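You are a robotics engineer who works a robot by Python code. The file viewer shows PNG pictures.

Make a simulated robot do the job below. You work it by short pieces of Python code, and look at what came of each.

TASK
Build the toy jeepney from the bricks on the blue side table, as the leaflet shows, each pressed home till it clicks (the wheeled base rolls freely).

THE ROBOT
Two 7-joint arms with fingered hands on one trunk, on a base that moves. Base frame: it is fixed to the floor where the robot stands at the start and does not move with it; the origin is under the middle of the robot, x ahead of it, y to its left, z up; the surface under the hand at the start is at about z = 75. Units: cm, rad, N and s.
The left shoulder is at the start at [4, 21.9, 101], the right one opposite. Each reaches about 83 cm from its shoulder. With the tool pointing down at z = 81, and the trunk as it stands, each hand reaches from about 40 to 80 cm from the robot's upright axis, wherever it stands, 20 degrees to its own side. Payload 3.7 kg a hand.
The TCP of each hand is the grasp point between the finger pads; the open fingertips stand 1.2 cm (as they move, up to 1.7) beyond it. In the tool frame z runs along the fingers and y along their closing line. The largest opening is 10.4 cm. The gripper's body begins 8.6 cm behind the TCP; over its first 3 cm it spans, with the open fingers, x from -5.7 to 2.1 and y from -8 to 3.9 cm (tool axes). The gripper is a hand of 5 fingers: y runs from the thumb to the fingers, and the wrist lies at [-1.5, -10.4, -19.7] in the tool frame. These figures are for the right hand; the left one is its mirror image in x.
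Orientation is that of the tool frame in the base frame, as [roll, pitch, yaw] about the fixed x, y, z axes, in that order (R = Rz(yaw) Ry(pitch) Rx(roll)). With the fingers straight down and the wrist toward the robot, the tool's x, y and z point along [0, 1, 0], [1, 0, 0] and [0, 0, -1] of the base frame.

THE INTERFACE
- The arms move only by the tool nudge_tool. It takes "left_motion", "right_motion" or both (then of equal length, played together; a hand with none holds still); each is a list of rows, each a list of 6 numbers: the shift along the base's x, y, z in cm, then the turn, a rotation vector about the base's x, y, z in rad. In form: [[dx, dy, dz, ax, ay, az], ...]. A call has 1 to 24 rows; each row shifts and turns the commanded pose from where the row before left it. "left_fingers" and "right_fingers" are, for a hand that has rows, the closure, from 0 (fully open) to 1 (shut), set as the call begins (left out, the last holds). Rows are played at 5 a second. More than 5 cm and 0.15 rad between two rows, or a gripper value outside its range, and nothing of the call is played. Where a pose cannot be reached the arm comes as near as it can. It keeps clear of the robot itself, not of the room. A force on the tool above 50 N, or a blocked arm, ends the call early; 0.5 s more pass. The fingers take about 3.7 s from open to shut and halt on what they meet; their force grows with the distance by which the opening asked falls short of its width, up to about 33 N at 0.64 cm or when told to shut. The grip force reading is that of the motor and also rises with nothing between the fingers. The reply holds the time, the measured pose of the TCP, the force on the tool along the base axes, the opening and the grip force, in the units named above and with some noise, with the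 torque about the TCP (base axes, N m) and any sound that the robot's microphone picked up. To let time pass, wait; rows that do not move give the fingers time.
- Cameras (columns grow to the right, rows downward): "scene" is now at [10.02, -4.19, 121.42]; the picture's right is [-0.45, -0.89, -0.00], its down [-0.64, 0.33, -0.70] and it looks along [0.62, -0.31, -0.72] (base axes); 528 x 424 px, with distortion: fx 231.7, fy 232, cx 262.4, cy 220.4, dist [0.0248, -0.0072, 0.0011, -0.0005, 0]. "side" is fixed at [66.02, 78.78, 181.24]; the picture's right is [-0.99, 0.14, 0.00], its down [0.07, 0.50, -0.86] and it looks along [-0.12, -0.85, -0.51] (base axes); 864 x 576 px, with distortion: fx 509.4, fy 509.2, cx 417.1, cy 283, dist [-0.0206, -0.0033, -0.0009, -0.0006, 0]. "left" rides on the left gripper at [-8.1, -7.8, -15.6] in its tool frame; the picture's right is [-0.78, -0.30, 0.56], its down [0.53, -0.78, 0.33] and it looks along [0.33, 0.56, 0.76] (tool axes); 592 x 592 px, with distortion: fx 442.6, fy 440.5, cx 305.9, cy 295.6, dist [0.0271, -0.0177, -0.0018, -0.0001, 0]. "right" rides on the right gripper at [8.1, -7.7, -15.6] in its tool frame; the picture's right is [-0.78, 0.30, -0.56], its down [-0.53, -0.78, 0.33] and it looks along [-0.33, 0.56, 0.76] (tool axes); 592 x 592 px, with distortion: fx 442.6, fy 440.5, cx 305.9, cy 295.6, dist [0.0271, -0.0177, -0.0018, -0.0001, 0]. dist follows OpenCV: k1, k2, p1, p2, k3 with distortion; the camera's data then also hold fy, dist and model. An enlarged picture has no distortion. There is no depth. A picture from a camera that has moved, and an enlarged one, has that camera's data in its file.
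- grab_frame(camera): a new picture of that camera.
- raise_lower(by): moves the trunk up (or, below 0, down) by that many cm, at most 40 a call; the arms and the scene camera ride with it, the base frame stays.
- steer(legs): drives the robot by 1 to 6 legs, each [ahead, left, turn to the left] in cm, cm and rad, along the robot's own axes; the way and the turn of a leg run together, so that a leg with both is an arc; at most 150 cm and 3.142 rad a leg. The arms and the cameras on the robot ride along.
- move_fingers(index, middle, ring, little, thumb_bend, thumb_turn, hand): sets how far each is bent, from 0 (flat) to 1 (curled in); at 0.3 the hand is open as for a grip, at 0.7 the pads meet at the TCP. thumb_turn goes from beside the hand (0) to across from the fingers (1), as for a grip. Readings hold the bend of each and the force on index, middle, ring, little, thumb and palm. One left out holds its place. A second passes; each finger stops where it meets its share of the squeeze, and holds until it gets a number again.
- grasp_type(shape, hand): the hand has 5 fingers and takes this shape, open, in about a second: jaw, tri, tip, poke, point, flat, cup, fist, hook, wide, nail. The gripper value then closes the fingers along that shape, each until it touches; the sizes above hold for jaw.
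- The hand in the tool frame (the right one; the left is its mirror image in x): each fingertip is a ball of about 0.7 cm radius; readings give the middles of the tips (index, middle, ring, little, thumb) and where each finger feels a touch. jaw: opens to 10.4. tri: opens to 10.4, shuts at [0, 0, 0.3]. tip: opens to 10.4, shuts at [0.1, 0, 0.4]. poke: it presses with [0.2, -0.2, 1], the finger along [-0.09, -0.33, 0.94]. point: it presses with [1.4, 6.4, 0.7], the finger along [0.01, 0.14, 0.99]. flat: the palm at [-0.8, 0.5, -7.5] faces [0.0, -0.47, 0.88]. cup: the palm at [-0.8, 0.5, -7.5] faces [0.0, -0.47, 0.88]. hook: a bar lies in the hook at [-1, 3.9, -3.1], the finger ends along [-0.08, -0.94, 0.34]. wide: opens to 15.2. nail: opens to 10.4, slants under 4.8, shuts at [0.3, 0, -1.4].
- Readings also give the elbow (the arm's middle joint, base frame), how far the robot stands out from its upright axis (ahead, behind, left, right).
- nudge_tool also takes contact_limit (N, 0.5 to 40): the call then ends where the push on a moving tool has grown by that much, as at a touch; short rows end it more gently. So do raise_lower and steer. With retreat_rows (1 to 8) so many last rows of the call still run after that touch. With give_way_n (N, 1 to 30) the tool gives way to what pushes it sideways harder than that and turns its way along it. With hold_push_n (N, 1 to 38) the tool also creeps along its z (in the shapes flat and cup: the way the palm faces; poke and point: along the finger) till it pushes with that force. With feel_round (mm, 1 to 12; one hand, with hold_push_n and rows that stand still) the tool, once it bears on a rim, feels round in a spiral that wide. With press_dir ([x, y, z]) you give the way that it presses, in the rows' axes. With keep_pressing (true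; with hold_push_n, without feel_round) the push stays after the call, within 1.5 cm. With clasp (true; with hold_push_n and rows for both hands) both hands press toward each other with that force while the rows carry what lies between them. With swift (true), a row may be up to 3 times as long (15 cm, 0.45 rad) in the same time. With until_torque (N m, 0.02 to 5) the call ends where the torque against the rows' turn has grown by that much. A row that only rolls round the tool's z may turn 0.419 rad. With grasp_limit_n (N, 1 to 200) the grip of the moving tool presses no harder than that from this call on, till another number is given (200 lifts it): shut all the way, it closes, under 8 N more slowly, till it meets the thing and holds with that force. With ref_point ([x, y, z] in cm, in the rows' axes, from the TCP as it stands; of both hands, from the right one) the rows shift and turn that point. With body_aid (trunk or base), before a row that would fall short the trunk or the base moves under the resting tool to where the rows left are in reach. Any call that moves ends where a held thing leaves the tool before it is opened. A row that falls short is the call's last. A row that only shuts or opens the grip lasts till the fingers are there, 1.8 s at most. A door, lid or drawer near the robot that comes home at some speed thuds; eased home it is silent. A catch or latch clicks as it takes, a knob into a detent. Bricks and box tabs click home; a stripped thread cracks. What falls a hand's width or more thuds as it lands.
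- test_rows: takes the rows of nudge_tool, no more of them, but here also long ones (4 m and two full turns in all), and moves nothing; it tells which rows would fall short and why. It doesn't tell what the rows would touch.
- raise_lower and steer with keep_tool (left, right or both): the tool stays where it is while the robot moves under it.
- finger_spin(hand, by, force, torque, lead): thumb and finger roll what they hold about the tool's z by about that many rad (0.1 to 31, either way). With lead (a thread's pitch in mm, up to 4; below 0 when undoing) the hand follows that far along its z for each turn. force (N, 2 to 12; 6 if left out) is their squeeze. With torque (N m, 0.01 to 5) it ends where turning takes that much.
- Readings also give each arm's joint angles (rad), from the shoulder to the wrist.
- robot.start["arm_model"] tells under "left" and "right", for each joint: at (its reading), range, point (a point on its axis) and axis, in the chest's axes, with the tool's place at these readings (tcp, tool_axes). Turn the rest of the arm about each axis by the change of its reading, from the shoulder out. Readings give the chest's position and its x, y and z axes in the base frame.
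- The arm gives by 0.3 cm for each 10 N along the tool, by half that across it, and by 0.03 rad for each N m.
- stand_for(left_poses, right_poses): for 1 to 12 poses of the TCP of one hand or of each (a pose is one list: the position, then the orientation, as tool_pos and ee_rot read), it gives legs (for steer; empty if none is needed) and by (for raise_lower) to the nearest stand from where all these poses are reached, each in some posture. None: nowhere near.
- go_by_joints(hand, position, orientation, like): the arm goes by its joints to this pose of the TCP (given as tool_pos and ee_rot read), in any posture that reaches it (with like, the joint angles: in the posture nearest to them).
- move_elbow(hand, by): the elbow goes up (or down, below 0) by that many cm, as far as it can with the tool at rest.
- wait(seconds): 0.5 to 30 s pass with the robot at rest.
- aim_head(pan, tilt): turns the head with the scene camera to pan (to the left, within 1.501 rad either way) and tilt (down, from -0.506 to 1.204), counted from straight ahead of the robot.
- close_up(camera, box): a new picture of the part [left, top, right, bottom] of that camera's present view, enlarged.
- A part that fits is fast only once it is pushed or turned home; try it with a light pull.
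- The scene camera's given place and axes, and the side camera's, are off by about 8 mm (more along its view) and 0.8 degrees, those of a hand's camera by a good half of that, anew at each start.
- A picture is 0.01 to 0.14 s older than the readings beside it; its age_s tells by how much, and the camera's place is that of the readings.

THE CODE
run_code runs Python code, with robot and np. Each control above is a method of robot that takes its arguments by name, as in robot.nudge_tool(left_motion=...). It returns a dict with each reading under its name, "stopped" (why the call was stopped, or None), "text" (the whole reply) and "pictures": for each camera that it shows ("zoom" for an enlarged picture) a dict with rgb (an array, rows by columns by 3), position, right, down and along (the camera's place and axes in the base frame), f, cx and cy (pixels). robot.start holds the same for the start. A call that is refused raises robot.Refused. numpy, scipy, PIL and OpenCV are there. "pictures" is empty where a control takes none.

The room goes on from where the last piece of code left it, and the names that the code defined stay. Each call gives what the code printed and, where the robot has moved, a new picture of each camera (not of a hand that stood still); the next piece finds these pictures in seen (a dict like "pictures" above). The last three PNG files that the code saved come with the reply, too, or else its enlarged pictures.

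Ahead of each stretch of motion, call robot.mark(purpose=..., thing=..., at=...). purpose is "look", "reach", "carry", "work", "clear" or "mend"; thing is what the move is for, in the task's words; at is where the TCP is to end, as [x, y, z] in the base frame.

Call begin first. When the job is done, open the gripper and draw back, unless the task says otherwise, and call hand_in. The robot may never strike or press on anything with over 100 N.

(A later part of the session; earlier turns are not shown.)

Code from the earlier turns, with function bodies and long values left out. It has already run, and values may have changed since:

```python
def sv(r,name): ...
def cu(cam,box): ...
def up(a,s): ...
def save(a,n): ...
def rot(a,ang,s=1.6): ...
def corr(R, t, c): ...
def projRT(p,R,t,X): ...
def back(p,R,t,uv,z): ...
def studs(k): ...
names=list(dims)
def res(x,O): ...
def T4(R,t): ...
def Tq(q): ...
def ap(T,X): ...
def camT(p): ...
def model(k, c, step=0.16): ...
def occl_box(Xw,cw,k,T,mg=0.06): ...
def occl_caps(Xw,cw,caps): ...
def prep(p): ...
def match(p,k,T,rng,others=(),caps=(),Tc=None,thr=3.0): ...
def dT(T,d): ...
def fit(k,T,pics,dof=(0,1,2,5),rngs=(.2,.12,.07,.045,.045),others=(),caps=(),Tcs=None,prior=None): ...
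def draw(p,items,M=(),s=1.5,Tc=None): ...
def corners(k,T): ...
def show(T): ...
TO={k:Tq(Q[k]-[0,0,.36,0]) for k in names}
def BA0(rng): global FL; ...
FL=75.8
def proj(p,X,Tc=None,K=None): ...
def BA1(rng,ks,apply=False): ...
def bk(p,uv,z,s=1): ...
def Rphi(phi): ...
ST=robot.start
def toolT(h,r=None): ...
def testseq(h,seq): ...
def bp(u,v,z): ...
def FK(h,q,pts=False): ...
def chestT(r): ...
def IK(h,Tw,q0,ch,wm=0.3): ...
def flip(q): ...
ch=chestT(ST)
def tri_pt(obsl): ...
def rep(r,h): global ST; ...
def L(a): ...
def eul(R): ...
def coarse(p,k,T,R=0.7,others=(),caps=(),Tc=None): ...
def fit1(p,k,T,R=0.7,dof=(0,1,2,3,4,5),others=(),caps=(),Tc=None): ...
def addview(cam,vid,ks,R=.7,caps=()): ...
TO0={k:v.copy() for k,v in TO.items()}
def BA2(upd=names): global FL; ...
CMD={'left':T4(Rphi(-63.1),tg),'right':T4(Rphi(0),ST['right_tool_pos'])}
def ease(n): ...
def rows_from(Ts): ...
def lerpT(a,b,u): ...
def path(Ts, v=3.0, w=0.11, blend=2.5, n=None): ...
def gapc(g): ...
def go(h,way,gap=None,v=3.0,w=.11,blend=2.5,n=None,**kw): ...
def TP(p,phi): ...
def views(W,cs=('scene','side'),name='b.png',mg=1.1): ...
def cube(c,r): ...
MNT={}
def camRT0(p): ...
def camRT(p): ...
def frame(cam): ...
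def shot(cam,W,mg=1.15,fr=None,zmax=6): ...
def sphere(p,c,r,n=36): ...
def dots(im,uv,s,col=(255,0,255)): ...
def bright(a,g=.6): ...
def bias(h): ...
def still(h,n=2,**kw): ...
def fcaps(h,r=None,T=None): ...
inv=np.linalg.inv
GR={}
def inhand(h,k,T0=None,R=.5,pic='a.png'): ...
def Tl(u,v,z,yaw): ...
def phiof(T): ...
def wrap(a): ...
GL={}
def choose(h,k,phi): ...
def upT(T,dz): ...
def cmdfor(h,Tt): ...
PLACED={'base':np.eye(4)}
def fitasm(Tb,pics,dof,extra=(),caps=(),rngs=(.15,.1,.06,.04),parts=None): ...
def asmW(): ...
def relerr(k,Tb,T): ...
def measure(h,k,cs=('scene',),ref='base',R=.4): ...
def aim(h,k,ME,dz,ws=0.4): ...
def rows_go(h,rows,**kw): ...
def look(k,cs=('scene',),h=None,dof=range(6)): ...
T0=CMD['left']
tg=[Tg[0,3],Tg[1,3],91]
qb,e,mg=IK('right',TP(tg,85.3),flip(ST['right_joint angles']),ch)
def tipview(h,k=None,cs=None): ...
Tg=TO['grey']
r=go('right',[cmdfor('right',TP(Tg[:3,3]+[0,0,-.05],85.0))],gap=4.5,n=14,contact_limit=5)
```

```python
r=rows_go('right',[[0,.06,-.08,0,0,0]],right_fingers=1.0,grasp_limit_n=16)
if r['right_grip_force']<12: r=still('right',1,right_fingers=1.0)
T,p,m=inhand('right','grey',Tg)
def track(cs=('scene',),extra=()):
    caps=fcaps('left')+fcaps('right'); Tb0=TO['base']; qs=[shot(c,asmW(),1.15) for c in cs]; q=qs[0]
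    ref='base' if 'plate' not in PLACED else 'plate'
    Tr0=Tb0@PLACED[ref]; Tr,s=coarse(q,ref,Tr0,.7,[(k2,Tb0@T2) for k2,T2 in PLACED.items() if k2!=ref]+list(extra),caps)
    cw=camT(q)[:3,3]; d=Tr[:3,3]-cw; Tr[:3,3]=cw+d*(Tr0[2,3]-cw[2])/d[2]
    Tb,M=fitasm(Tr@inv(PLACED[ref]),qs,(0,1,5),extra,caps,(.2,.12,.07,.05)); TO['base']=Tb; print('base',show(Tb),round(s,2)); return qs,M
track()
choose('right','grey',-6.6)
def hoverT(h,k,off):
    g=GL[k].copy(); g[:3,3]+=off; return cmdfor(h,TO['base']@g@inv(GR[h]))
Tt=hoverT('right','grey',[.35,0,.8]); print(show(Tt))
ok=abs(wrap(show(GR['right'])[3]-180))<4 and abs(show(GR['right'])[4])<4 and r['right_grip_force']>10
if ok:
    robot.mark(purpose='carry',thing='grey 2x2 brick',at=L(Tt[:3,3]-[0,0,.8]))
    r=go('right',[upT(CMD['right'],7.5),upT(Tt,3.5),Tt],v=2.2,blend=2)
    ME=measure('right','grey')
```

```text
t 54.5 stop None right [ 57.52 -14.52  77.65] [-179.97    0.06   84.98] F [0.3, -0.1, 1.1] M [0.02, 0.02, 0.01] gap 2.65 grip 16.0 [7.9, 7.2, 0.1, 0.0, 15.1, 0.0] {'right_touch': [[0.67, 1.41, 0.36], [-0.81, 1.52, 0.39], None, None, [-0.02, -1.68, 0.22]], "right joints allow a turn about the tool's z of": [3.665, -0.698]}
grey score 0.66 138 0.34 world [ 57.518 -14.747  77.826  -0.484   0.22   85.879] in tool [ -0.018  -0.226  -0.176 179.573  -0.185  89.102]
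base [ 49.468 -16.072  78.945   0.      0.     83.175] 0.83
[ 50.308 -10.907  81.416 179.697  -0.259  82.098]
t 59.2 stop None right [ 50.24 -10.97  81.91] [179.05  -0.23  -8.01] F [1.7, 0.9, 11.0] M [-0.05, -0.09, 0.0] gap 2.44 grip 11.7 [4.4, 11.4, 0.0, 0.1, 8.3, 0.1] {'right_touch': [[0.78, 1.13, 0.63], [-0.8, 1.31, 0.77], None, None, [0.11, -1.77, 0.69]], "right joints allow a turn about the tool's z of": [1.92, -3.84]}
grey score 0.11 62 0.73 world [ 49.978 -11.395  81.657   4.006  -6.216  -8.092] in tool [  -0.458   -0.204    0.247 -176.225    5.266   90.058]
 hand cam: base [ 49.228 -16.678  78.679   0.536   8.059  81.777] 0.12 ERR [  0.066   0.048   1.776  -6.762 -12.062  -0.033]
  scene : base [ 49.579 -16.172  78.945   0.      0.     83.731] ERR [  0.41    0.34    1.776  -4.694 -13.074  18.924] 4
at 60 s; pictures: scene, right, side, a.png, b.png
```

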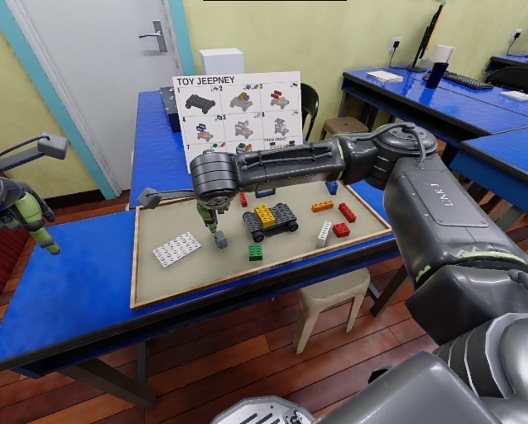

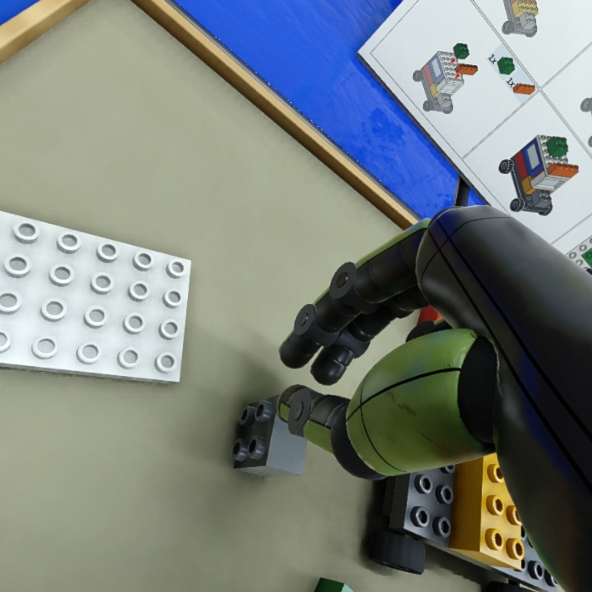

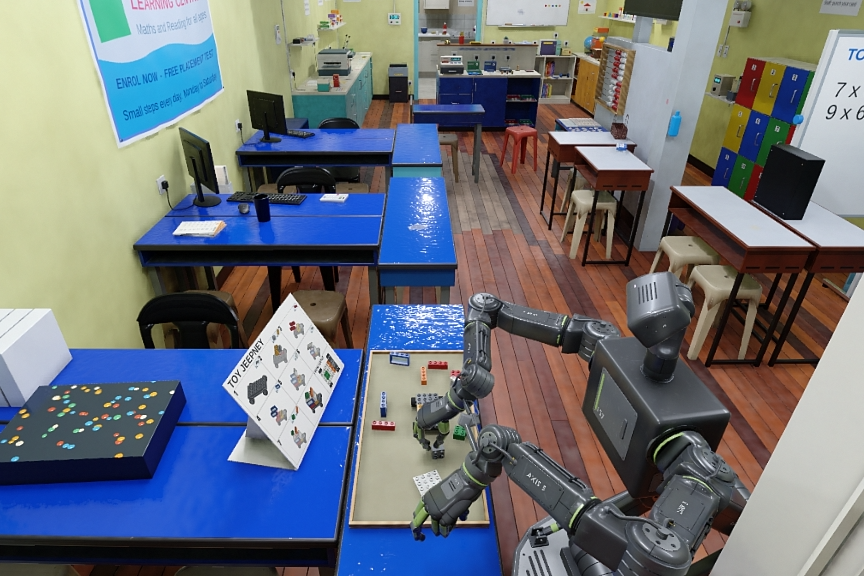

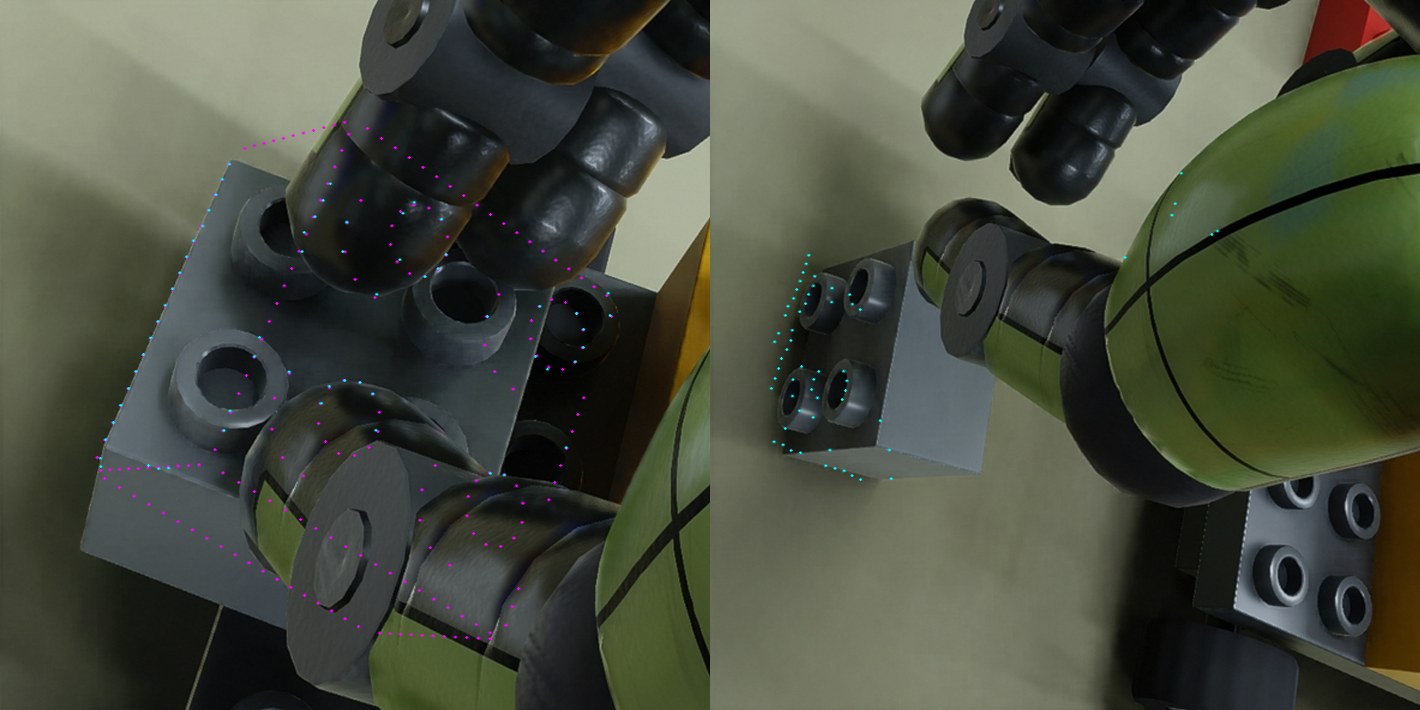

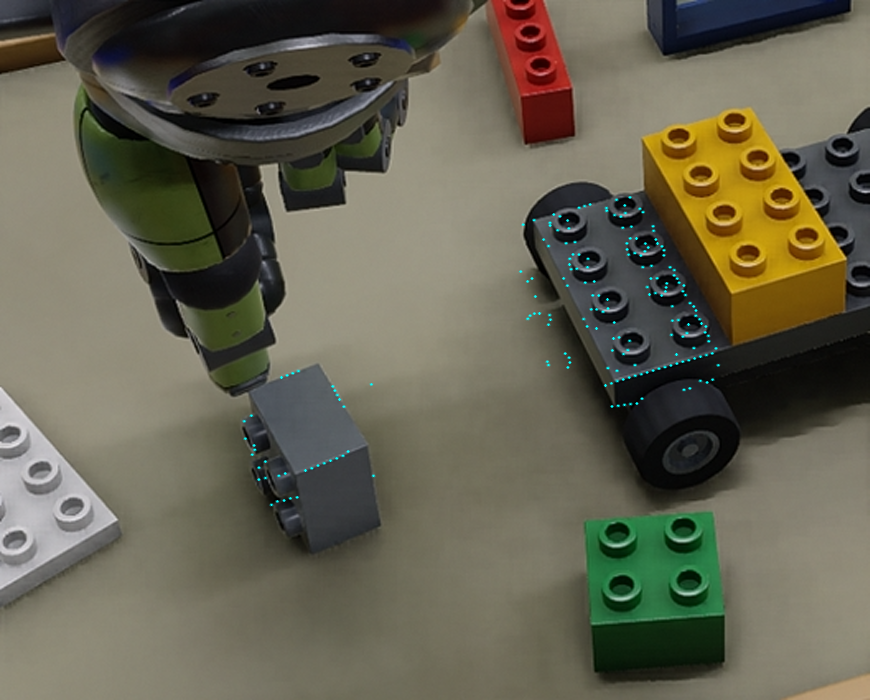

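```python
r=rep(robot.wait(seconds=0.5),'right'); print(r['right_fingertips'])
fs=frame('scene')
q=shot('scene',cube([49,-20,78],9),1.0); save(up(q['rgb'],2),'a.png'); Q1=q
q=shot('right',cube([49,-12,77],3),1.0); save(bright(up(q['rgb'],1.3)),'b.png'); Q2=q
q=shot('side',cube([49,-25,78],14),1.0); save(up(q['rgb'],1.3),'c.png')
```

```text
t 60.6 stop None right [ 50.27 -11.    81.26] [179.68  -0.23  -7.95] F [0.2, 0.0, 0.0] M [-0.01, -0.02, -0.03] gap 0.0 grip 12.9 [0.1, 0.0, 0.0, 0.1, 0.1, 0.1] {'left_mean force': [0.07, -0.24, 0.16], 'right_mean force': [0.06, -0.04, -0.09]}
[[0.88, 0.39, 0.42], [-0.94, 0.44, 0.36], [-2.45, -0.68, -5.52], [-3.57, -0.85, -6.2], [0.06, -0.54, 0.26]]
at 61 s; pictures: scene, right, side, a.png, b.png, c.png
```

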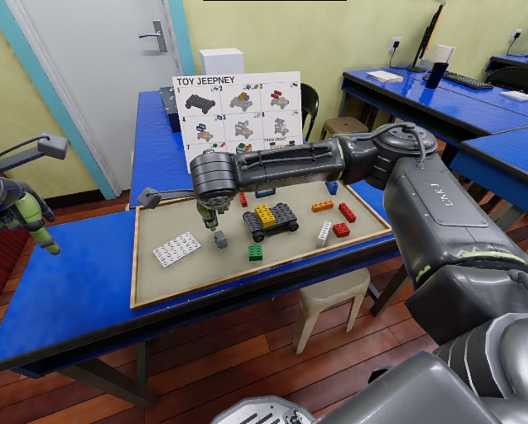

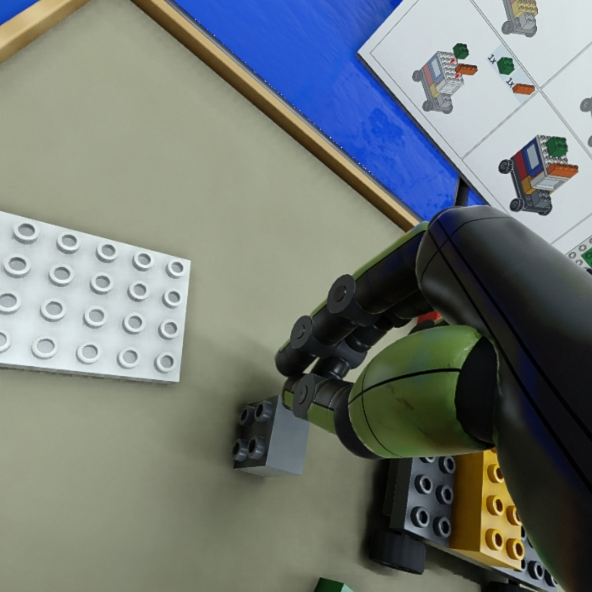

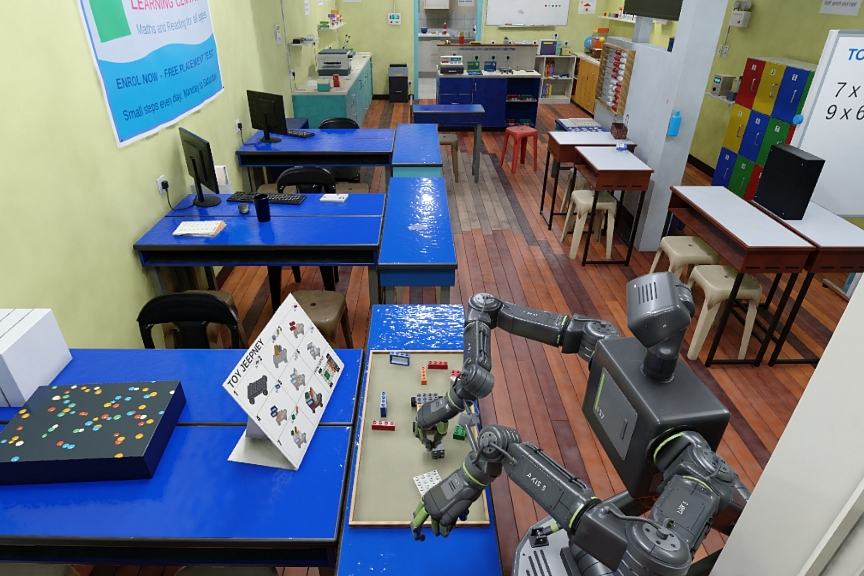

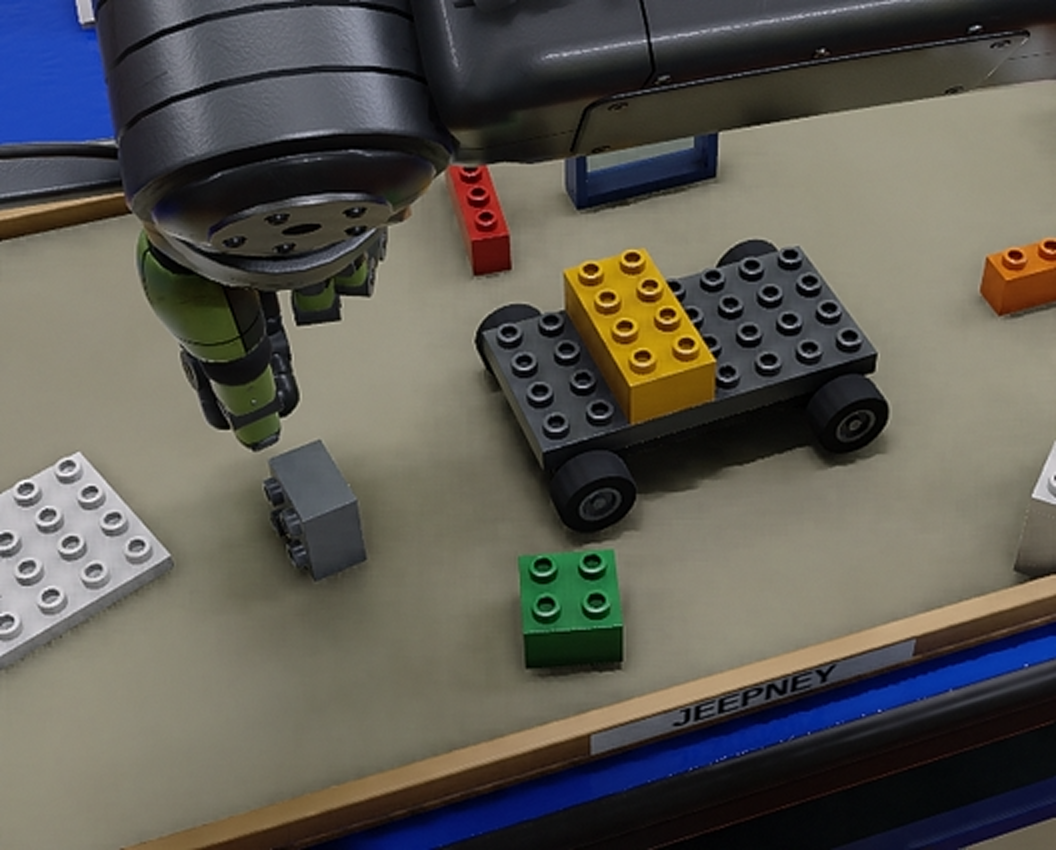

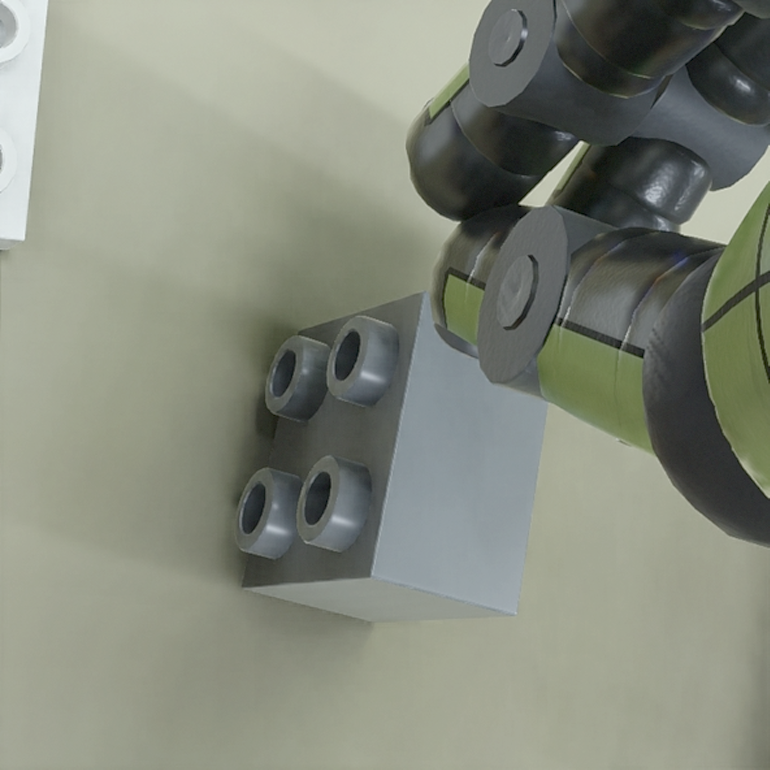

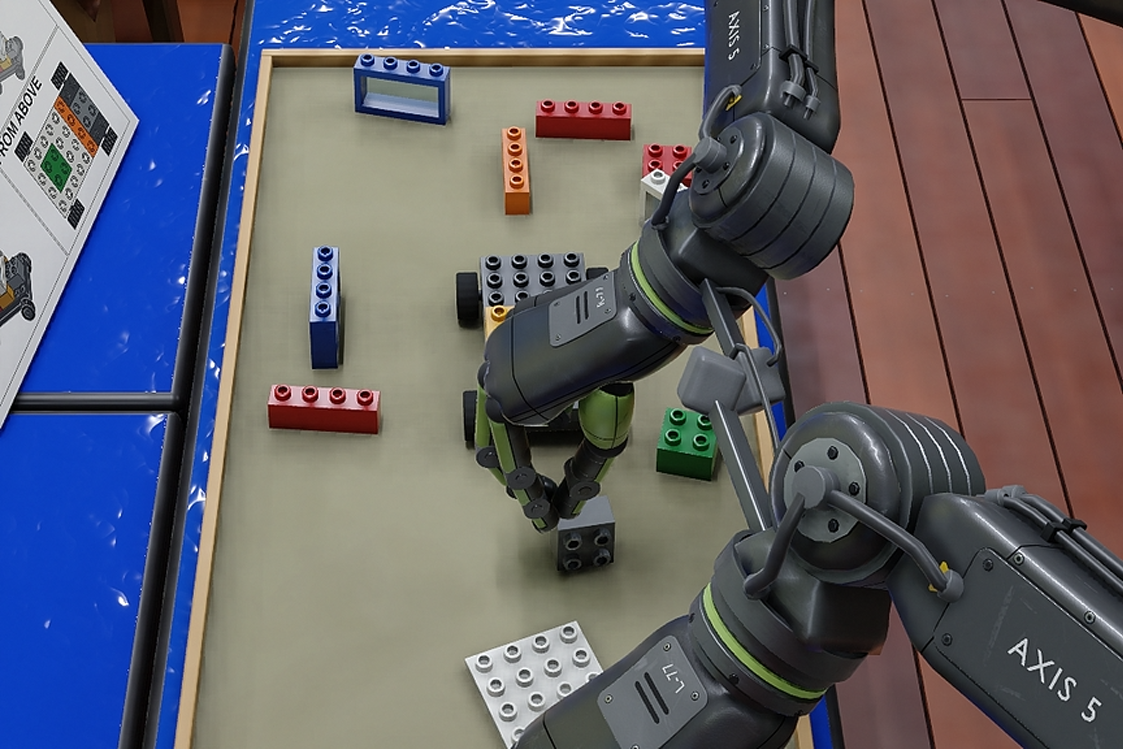

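```python
E=bk(Q2,[[423,293],[371,577]],FL+3.15,1.3); print(E,np.linalg.norm(E[0]-E[1]),bk(Q2,[[243,586]],FL,1.3),bk(Q1,[[270,459],[303,522]],FL+3.15,2))
Bs=bk(Q1,[[508,331],[790,256],[555,422],[850,337]],TO['base'][2,3]+.41,2); dd=Bs[0]+Bs[2]-Bs[1]-Bs[3]
TO['base']=Tq(np.r_[Bs.mean(0)-[0,0,.41],np.arctan2(dd[1],dd[0])]); track()
e=(E[0]-E[1])/np.linalg.norm(E[0]-E[1]); ph=np.degrees(np.arctan2(e[1],e[0])); nn=np.array([-e[1],e[0],0]); piv=E.mean(0)-1.92*nn; piv[2]=FL; print(ph,piv)
mid=np.array([-.94,.44,.36])
def ballT(a,z): return TP(piv+nn*a+[0,0,z]-Rphi(ph)@mid,ph)
robot.mark(purpose='mend',thing='grey 2x2 brick',at=L(ballT(-.3,3.95)[:3,3]))
CMD['right']=toolT('right')
r=go('right',[ballT(3.5,4.9),ballT(3.4,3.05)],v=1.2,blend=.8,contact_limit=3)
if not r['stopped']:
    r=go('right',[ballT(2.62,3.05),ballT(1.4,3.7),ballT(.3,3.95),ballT(-.3,4.1)],v=.55,blend=.4,contact_limit=3)
views(cube(piv+[0,0,2],3.5),('scene','right'))
```

```text
[[ 49.848 -11.056  78.89 ]
 [ 46.747 -11.201  78.89 ]] 3.104570292353111 [[ 46.772 -11.206  75.74 ]] [[ 49.967 -11.229  78.89 ]
 [ 46.834 -11.28   78.89 ]]
base [ 48.602 -26.117  78.945   0.      0.     84.905] 0.85
2.692278430443106 [ 48.388 -13.046  75.74 ]
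t 61.2 stop stopped in row 1 (right hand): the held thing left the tool; the commanded pose is now the measured one right [ 49.88 -10.75  81.47] [179.62  -0.11  -6.58] F [0.2, 0.6, 0.3] M [0.02, 0.04, 0.0] gap 0.0 grip 3.1 [0.1, 0.0, 0.0, 0.0, 0.0, 0.0] {"right joints allow a turn about the tool's z of": [1.92, -3.84], 'stopped in row 1 (right hand)': 'the held thing left the tool; the commanded pose is now the measured one'}
clock: 61.2
left_tool_pos: [53.03, 17.19, 89.94]
left_ee_rot: [-3.137, -0.004, 1.821]
left_contact_force: [-0.6, 0.1, 0.4]
left_moment: [0.03, -0.01, 0.0]
left_finger_gap: 7.83
left_grip_force: 0.1
left_shape: tri
left_bend: [0.4, 0.4, 0.95, 0.96, 0.4, 0.99]
left_finger forces: [0.0, 0.0, 0.0, 0.1, 0.1, 0.1]
left_fingertips: [[-0.79, 4.58, 0.4], [0.92, 4.64, 0.35], [2.54, -0.65, -5.62], [3.57, -0.93, -6.07], [0.03, -4.69, 0.36]]
left_joint angles: [2.002, 0.705, -1.826, 1.852, 1.253, -1.391, 1.421]
left_elbow: [27.42, 41.04, 110.78]
right_tool_pos: [49.88, -10.75, 81.47]
right_ee_rot: [3.135,
at 61 s; pictures: scene, side, b.png
```

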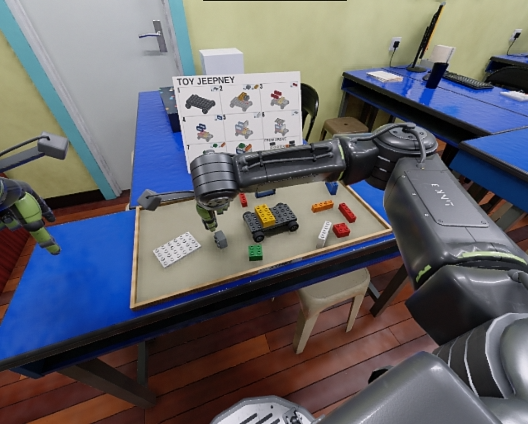

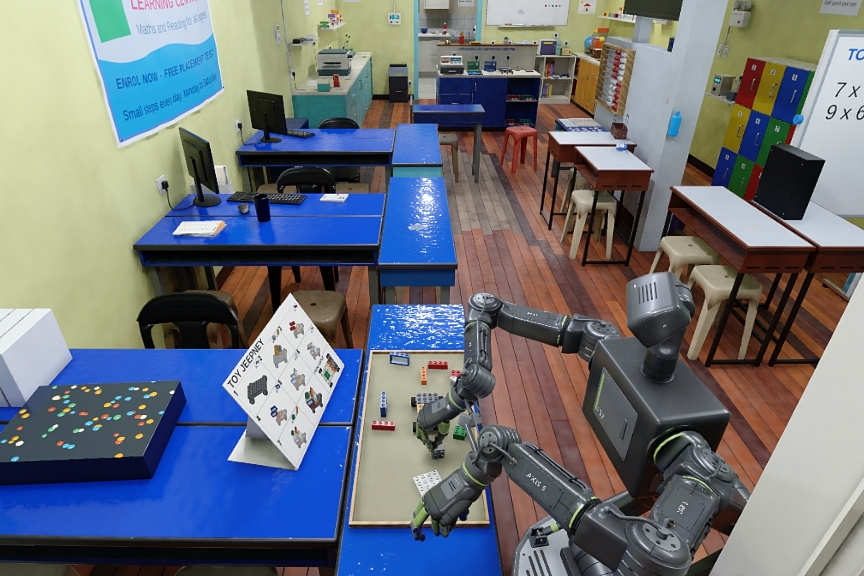

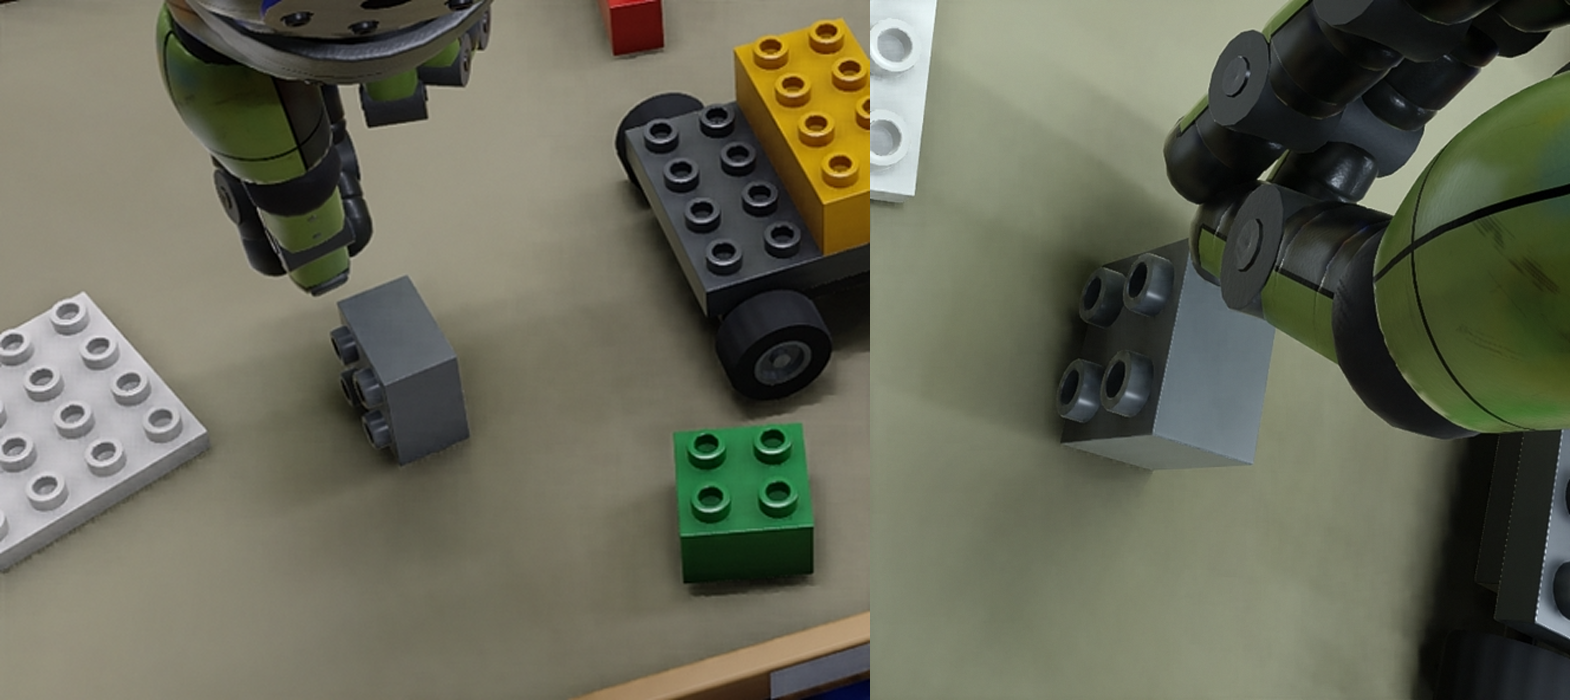

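```python
mid=np.array(ST['right_fingertips'][1]); print(ST['right_fingertips'])
r=go('right',[ballT(3.5,4.9),ballT(3.4,3.05)],v=1.2,blend=.8,contact_limit=3)
if not r['stopped']:
    r=go('right',[ballT(2.62,3.05),ballT(1.4,3.7),ballT(.3,3.95),ballT(-.3,4.1)],v=.55,blend=.4,contact_limit=3)
views(cube(piv+[0,0,2],3.5),('scene','right'))
```

```text
[[0.83, 0.29, 0.46], [-0.88, 0.25, 0.39], [-2.5, -0.78, -6.12], [-3.65, -0.84, -6.76], [-0.03, -0.51, 0.21]]
t 63.5 stop None right [48.06 -8.78 79.1 ] [-179.97    0.11    2.7 ] F [0.0, 0.6, 0.6] M [-0.01, 0.03, -0.01] gap 0.0 grip 2.6 [0.0, 0.0, 0.0, 0.0, 0.0, 0.1] {"right joints allow a turn about the tool's z of": [1.92, -3.84]}
t 65.8 stop None right [ 48.31 -12.54  80.13] [-179.97    0.11    2.7 ] F [0.5, -0.5, -0.2] M [-0.02, -0.01, -0.01] gap 0.0 grip 2.9 [0.0, 0.0, 0.0, 0.0, 0.1, 0.0] {"right joints allow a turn about the tool's z of": [1.92, -3.84]}
at 66 s; pictures: scene, right, side, b.png
```

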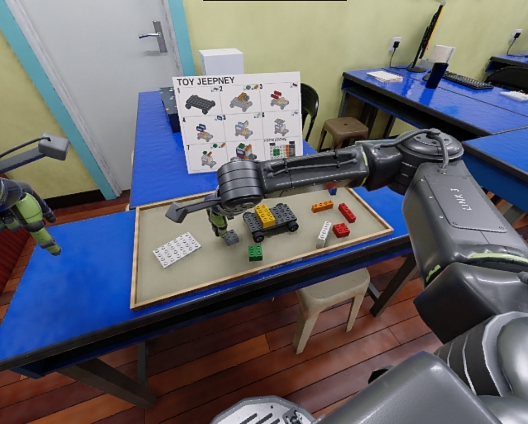

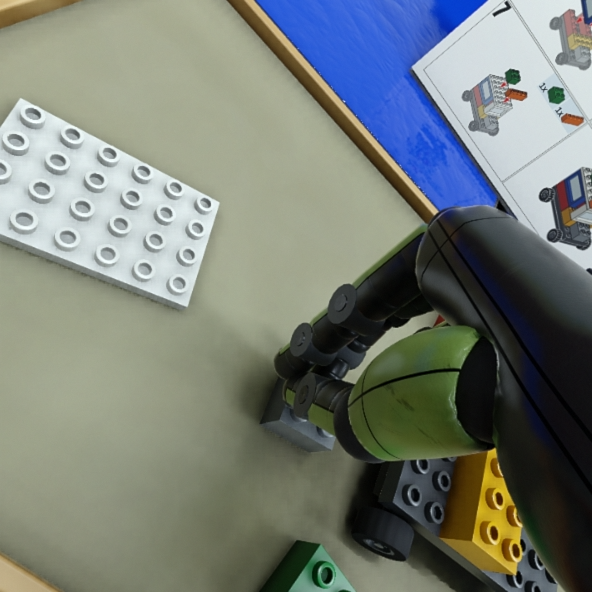

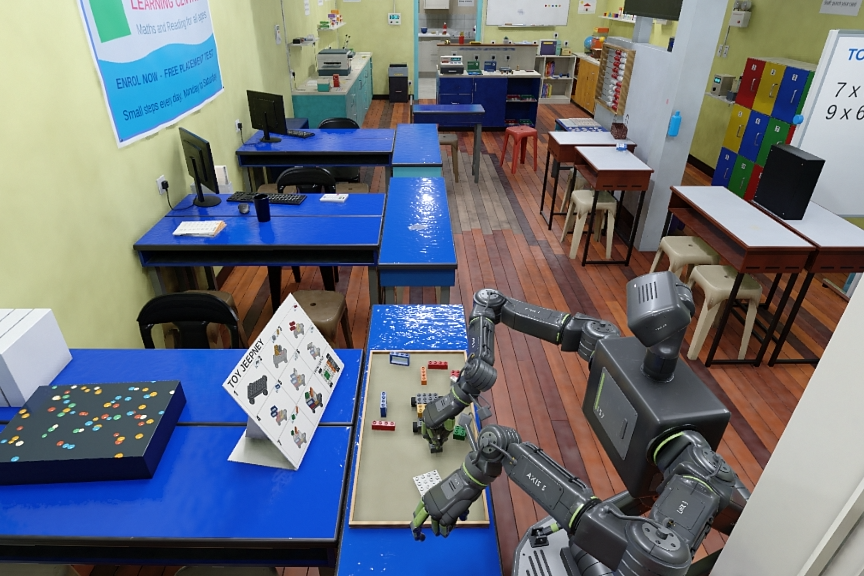

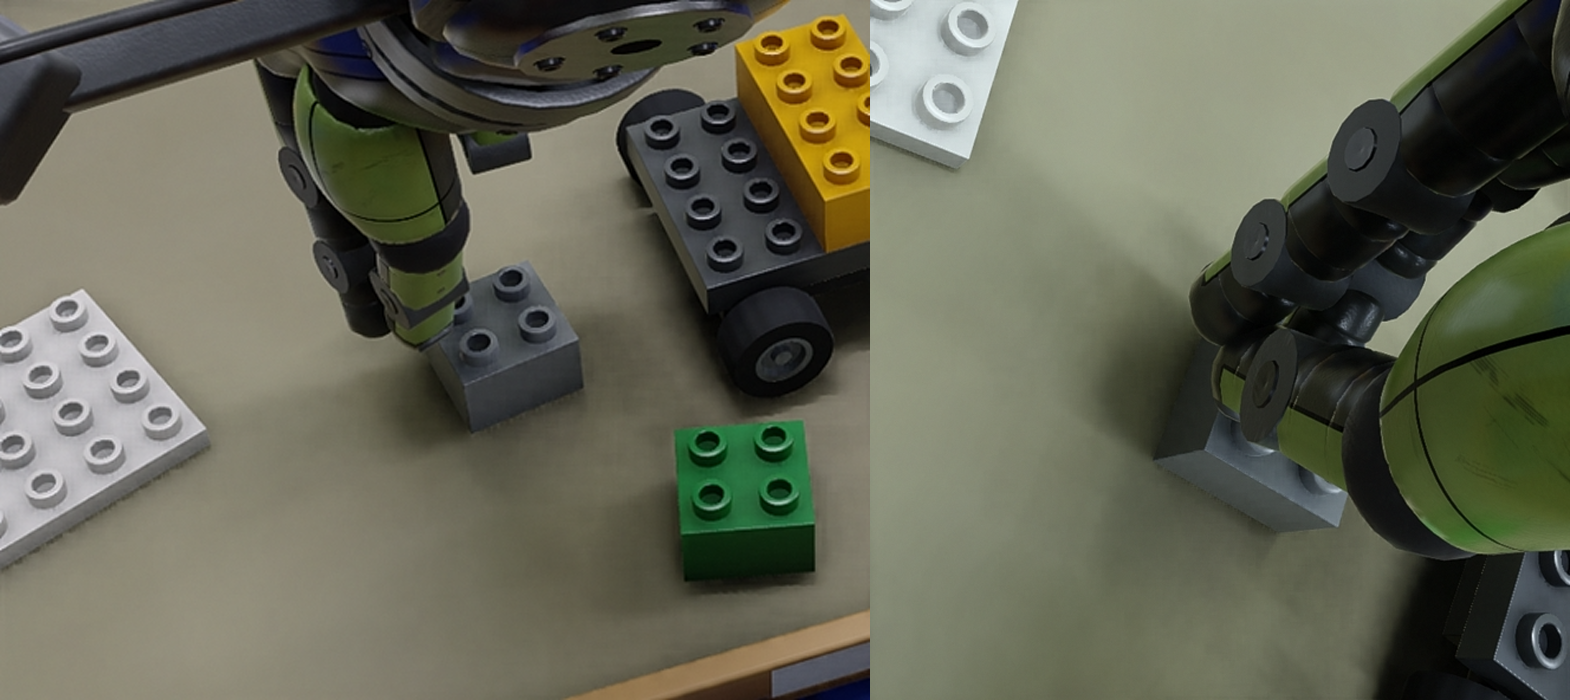

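```python
def locate(k,c='scene',R=.7):
    q=shot(c,corners(k,TO[k]),1.6); caps=fcaps('left')+fcaps('right')
    T,s=coarse(q,k,TO[k],R,caps=caps); cw=camT(q)[:3,3]; d=T[:3,3]-cw; T[:3,3]=cw+d*(TO[k][2,3]-cw[2])/d[2]
    T,M=fit(k,T,[q],(0,1,5),caps=caps); print(k,show(T),round(s,2),len(M[0]['off']),np.median(np.abs(M[0]['off'])).round(2)); return T
TO['grey']=Tq(np.r_[piv-1.6*nn+[0,0,1.92],np.radians(ph)]); TO['grey']=Tg=locate('grey'); ph=show(Tg)[5]
robot.mark(purpose='reach',thing='grey 2x2 brick',at=L(Tg[:3,3]-[0,0,.4]))
r=go('right',[cmdfor('right',TP(Tg[:3,3]+[0,0,2.0],ph))],gap=4.5,n=8)
T,p,m=inhand('right','grey',Tg,pic=None)
r=go('right',[cmdfor('right',TP(Tg[:3,3]+[0,0,-.4],ph))],v=.8,contact_limit=4)
T,p,m=inhand('right','grey',Tg)
```

```text
grey [ 48.55  -14.715  77.66    0.      0.      2.084] 0.66 101 0.27
t 68.2 stop None right [ 48.45 -14.56  79.62] [-179.91    0.17    2.25] F [0.2, -0.4, -0.6] M [-0.01, 0.01, -0.01] gap 4.61 grip 0.1 [0.1, 0.0, 0.0, 0.0, 0.1, 0.0] {"right joints allow a turn about the tool's z of": [2.269, -3.84]}
grey score 0.86 177 0.31 world [ 48.43  -14.685  77.685  -0.131  -0.116   1.799] in tool [  -0.118   -0.021    1.935 -179.959    0.206   90.448]
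t 69.6 stop None right [ 48.61 -14.72  77.27] [-179.91   -0.4     1.79] F [0.5, 0.6, -0.6] M [0.01, -0.03, 0.0] gap 4.61 grip 0.1 [0.0, 0.0, 0.1, 0.0, 0.0, 0.0] {"right joints allow a turn about the tool's z of": [1.92, -3.84]}
grey score 0.8 168 0.31 world [ 48.464 -14.703  77.717   0.015   0.201   1.792] in tool [  0.025  -0.146  -0.447 179.614  -0.11   89.998]
at 70 s; pictures: scene, right, side, a.png
```

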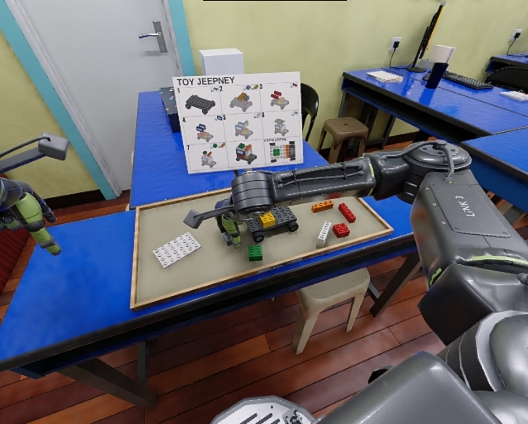

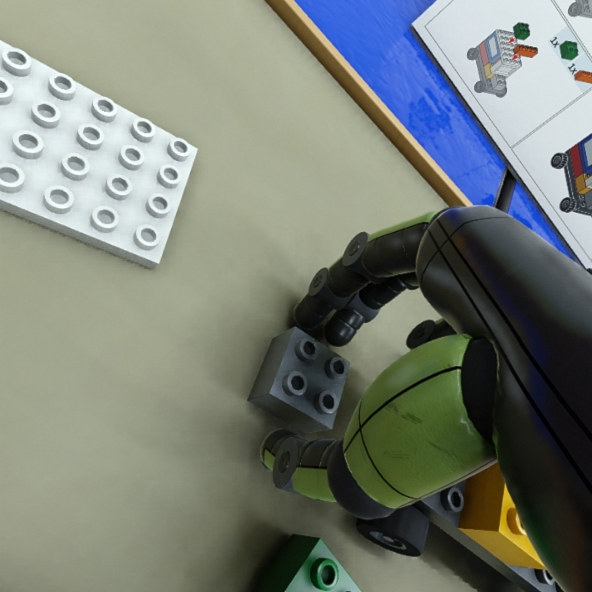

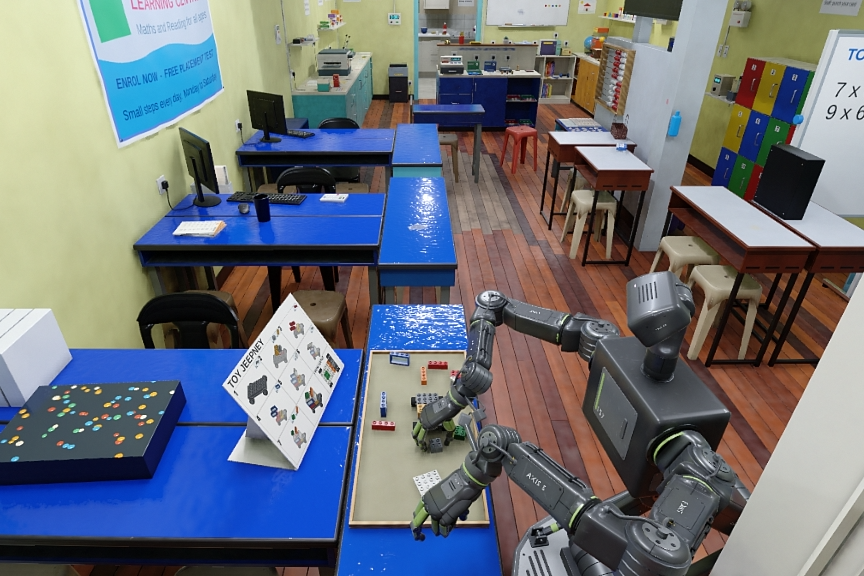

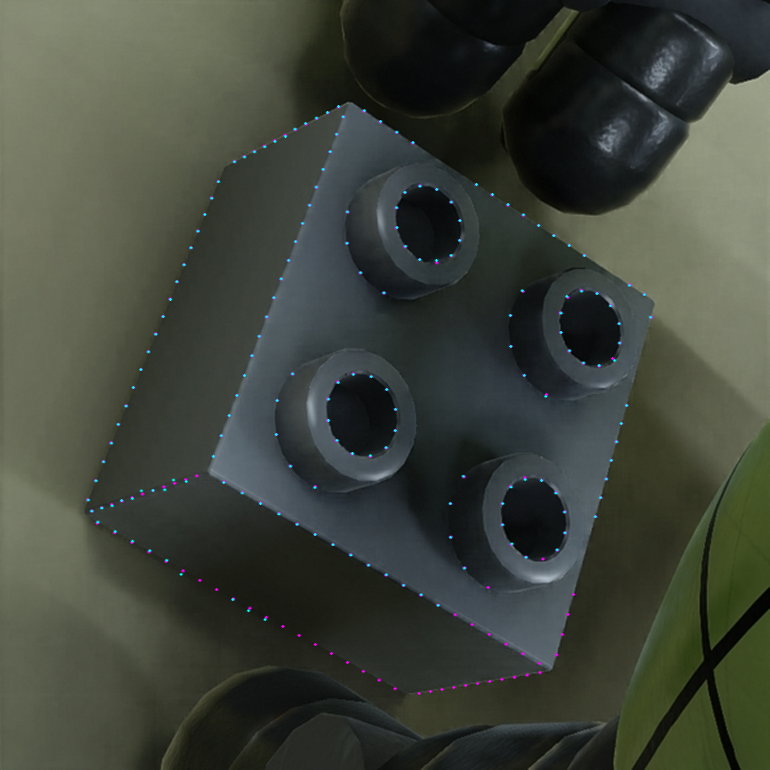

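```python
match.__defaults__=((),(),None,2.0)
def grip(h,F):
    r=rows_go(h,[[0]*6],**{h+'_fingers':1.0},grasp_limit_n=F)
    if r[h+'_grip_force']<.7*F: r=rows_go(h,[[0]*6],**{h+'_fingers':1.0})
    return r
r=grip('right',10); print(r['right_fingertips'])
T,p,m=inhand('right','grey',Tg)
choose('right','grey',-5)
Tt=hoverT('right','grey',[.45,0,1.2]); print(show(Tt))
robot.mark(purpose='carry',thing='grey 2x2 brick',at=L(hoverT('right','grey',[0,0,0])[:3,3]))
r=go('right',[upT(CMD['right'],5.6),hoverT('right','grey',[2.5,0,1.9]),Tt],v=1.8,blend=2); print(r['right_fingertips'])
ME=measure('right','grey',cs=())
```

```text
t 71.3 stop None right [ 48.62 -14.71  77.28] [179.97  -0.4    1.79] F [0.5, 0.1, 0.4] M [-0.01, 0.01, -0.02] gap 2.67 grip 10.4 [5.6, 4.5, 0.0, 0.0, 9.8, 0.0] {'left_mean force': [0.02, 0.08, -0.03], 'right_mean force': [0.11, -0.01, 0.38], 'right_touch': [[0.83, 1.34, 0.42], [-0.84, 1.35, 0.4], None, None, [0.03, -1.79, 0.27]], "right joints allow a turn about the tool's z of": [1.92, -3.84]}
[[0.77, 1.74, 0.37], [-0.96, 1.93, 0.31], [-2.52, -0.69, -6.01], [-3.6, -0.84, -6.63], [0.02, -2.28, 0.35]]
grey score 0.83 138 0.28 world [ 48.333 -14.73   77.742  -0.266   0.137   2.042] in tool [ -0.008  -0.287  -0.462 179.333  -0.172  89.747]
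[ 49.189 -21.001  81.723 179.739  -0.554  84.774]
t 73.2 stop None right [ 49.42 -20.94  81.73] [179.97  -0.57  -5.14] F [0.0, 0.6, 0.3] M [0.0, -0.03, -0.02] gap 2.66 grip 10.4 [5.5, 4.5, 0.0, 0.0, 9.9, 0.1] {'right_touch': [[0.8, 1.49, 0.44], [-0.85, 1.35, 0.39], None, None, [0.07, -1.72, 0.35]], "right joints allow a turn about the tool's z of": [2.094, -3.665]}
[[0.77, 1.74, 0.37], [-0.96, 1.93, 0.31], [-2.51, -0.47, -6.52], [-3.62, -0.5, -7.07], [0.02, -2.28, 0.35]]
grey score 0.9 142 0.22 world [ 49.115 -20.919  82.193   0.011   0.536  -4.553] in tool [ -0.002  -0.305  -0.463 179.439  -0.576  89.413]
 hand cam: base [ 48.578 -26.062  79.104   0.321  -0.45   84.711] 0.84 ERR [ 0.394 -0.043  1.128  0.217  0.445  0.733]
at 73 s; pictures: scene, right, side, a.png
```

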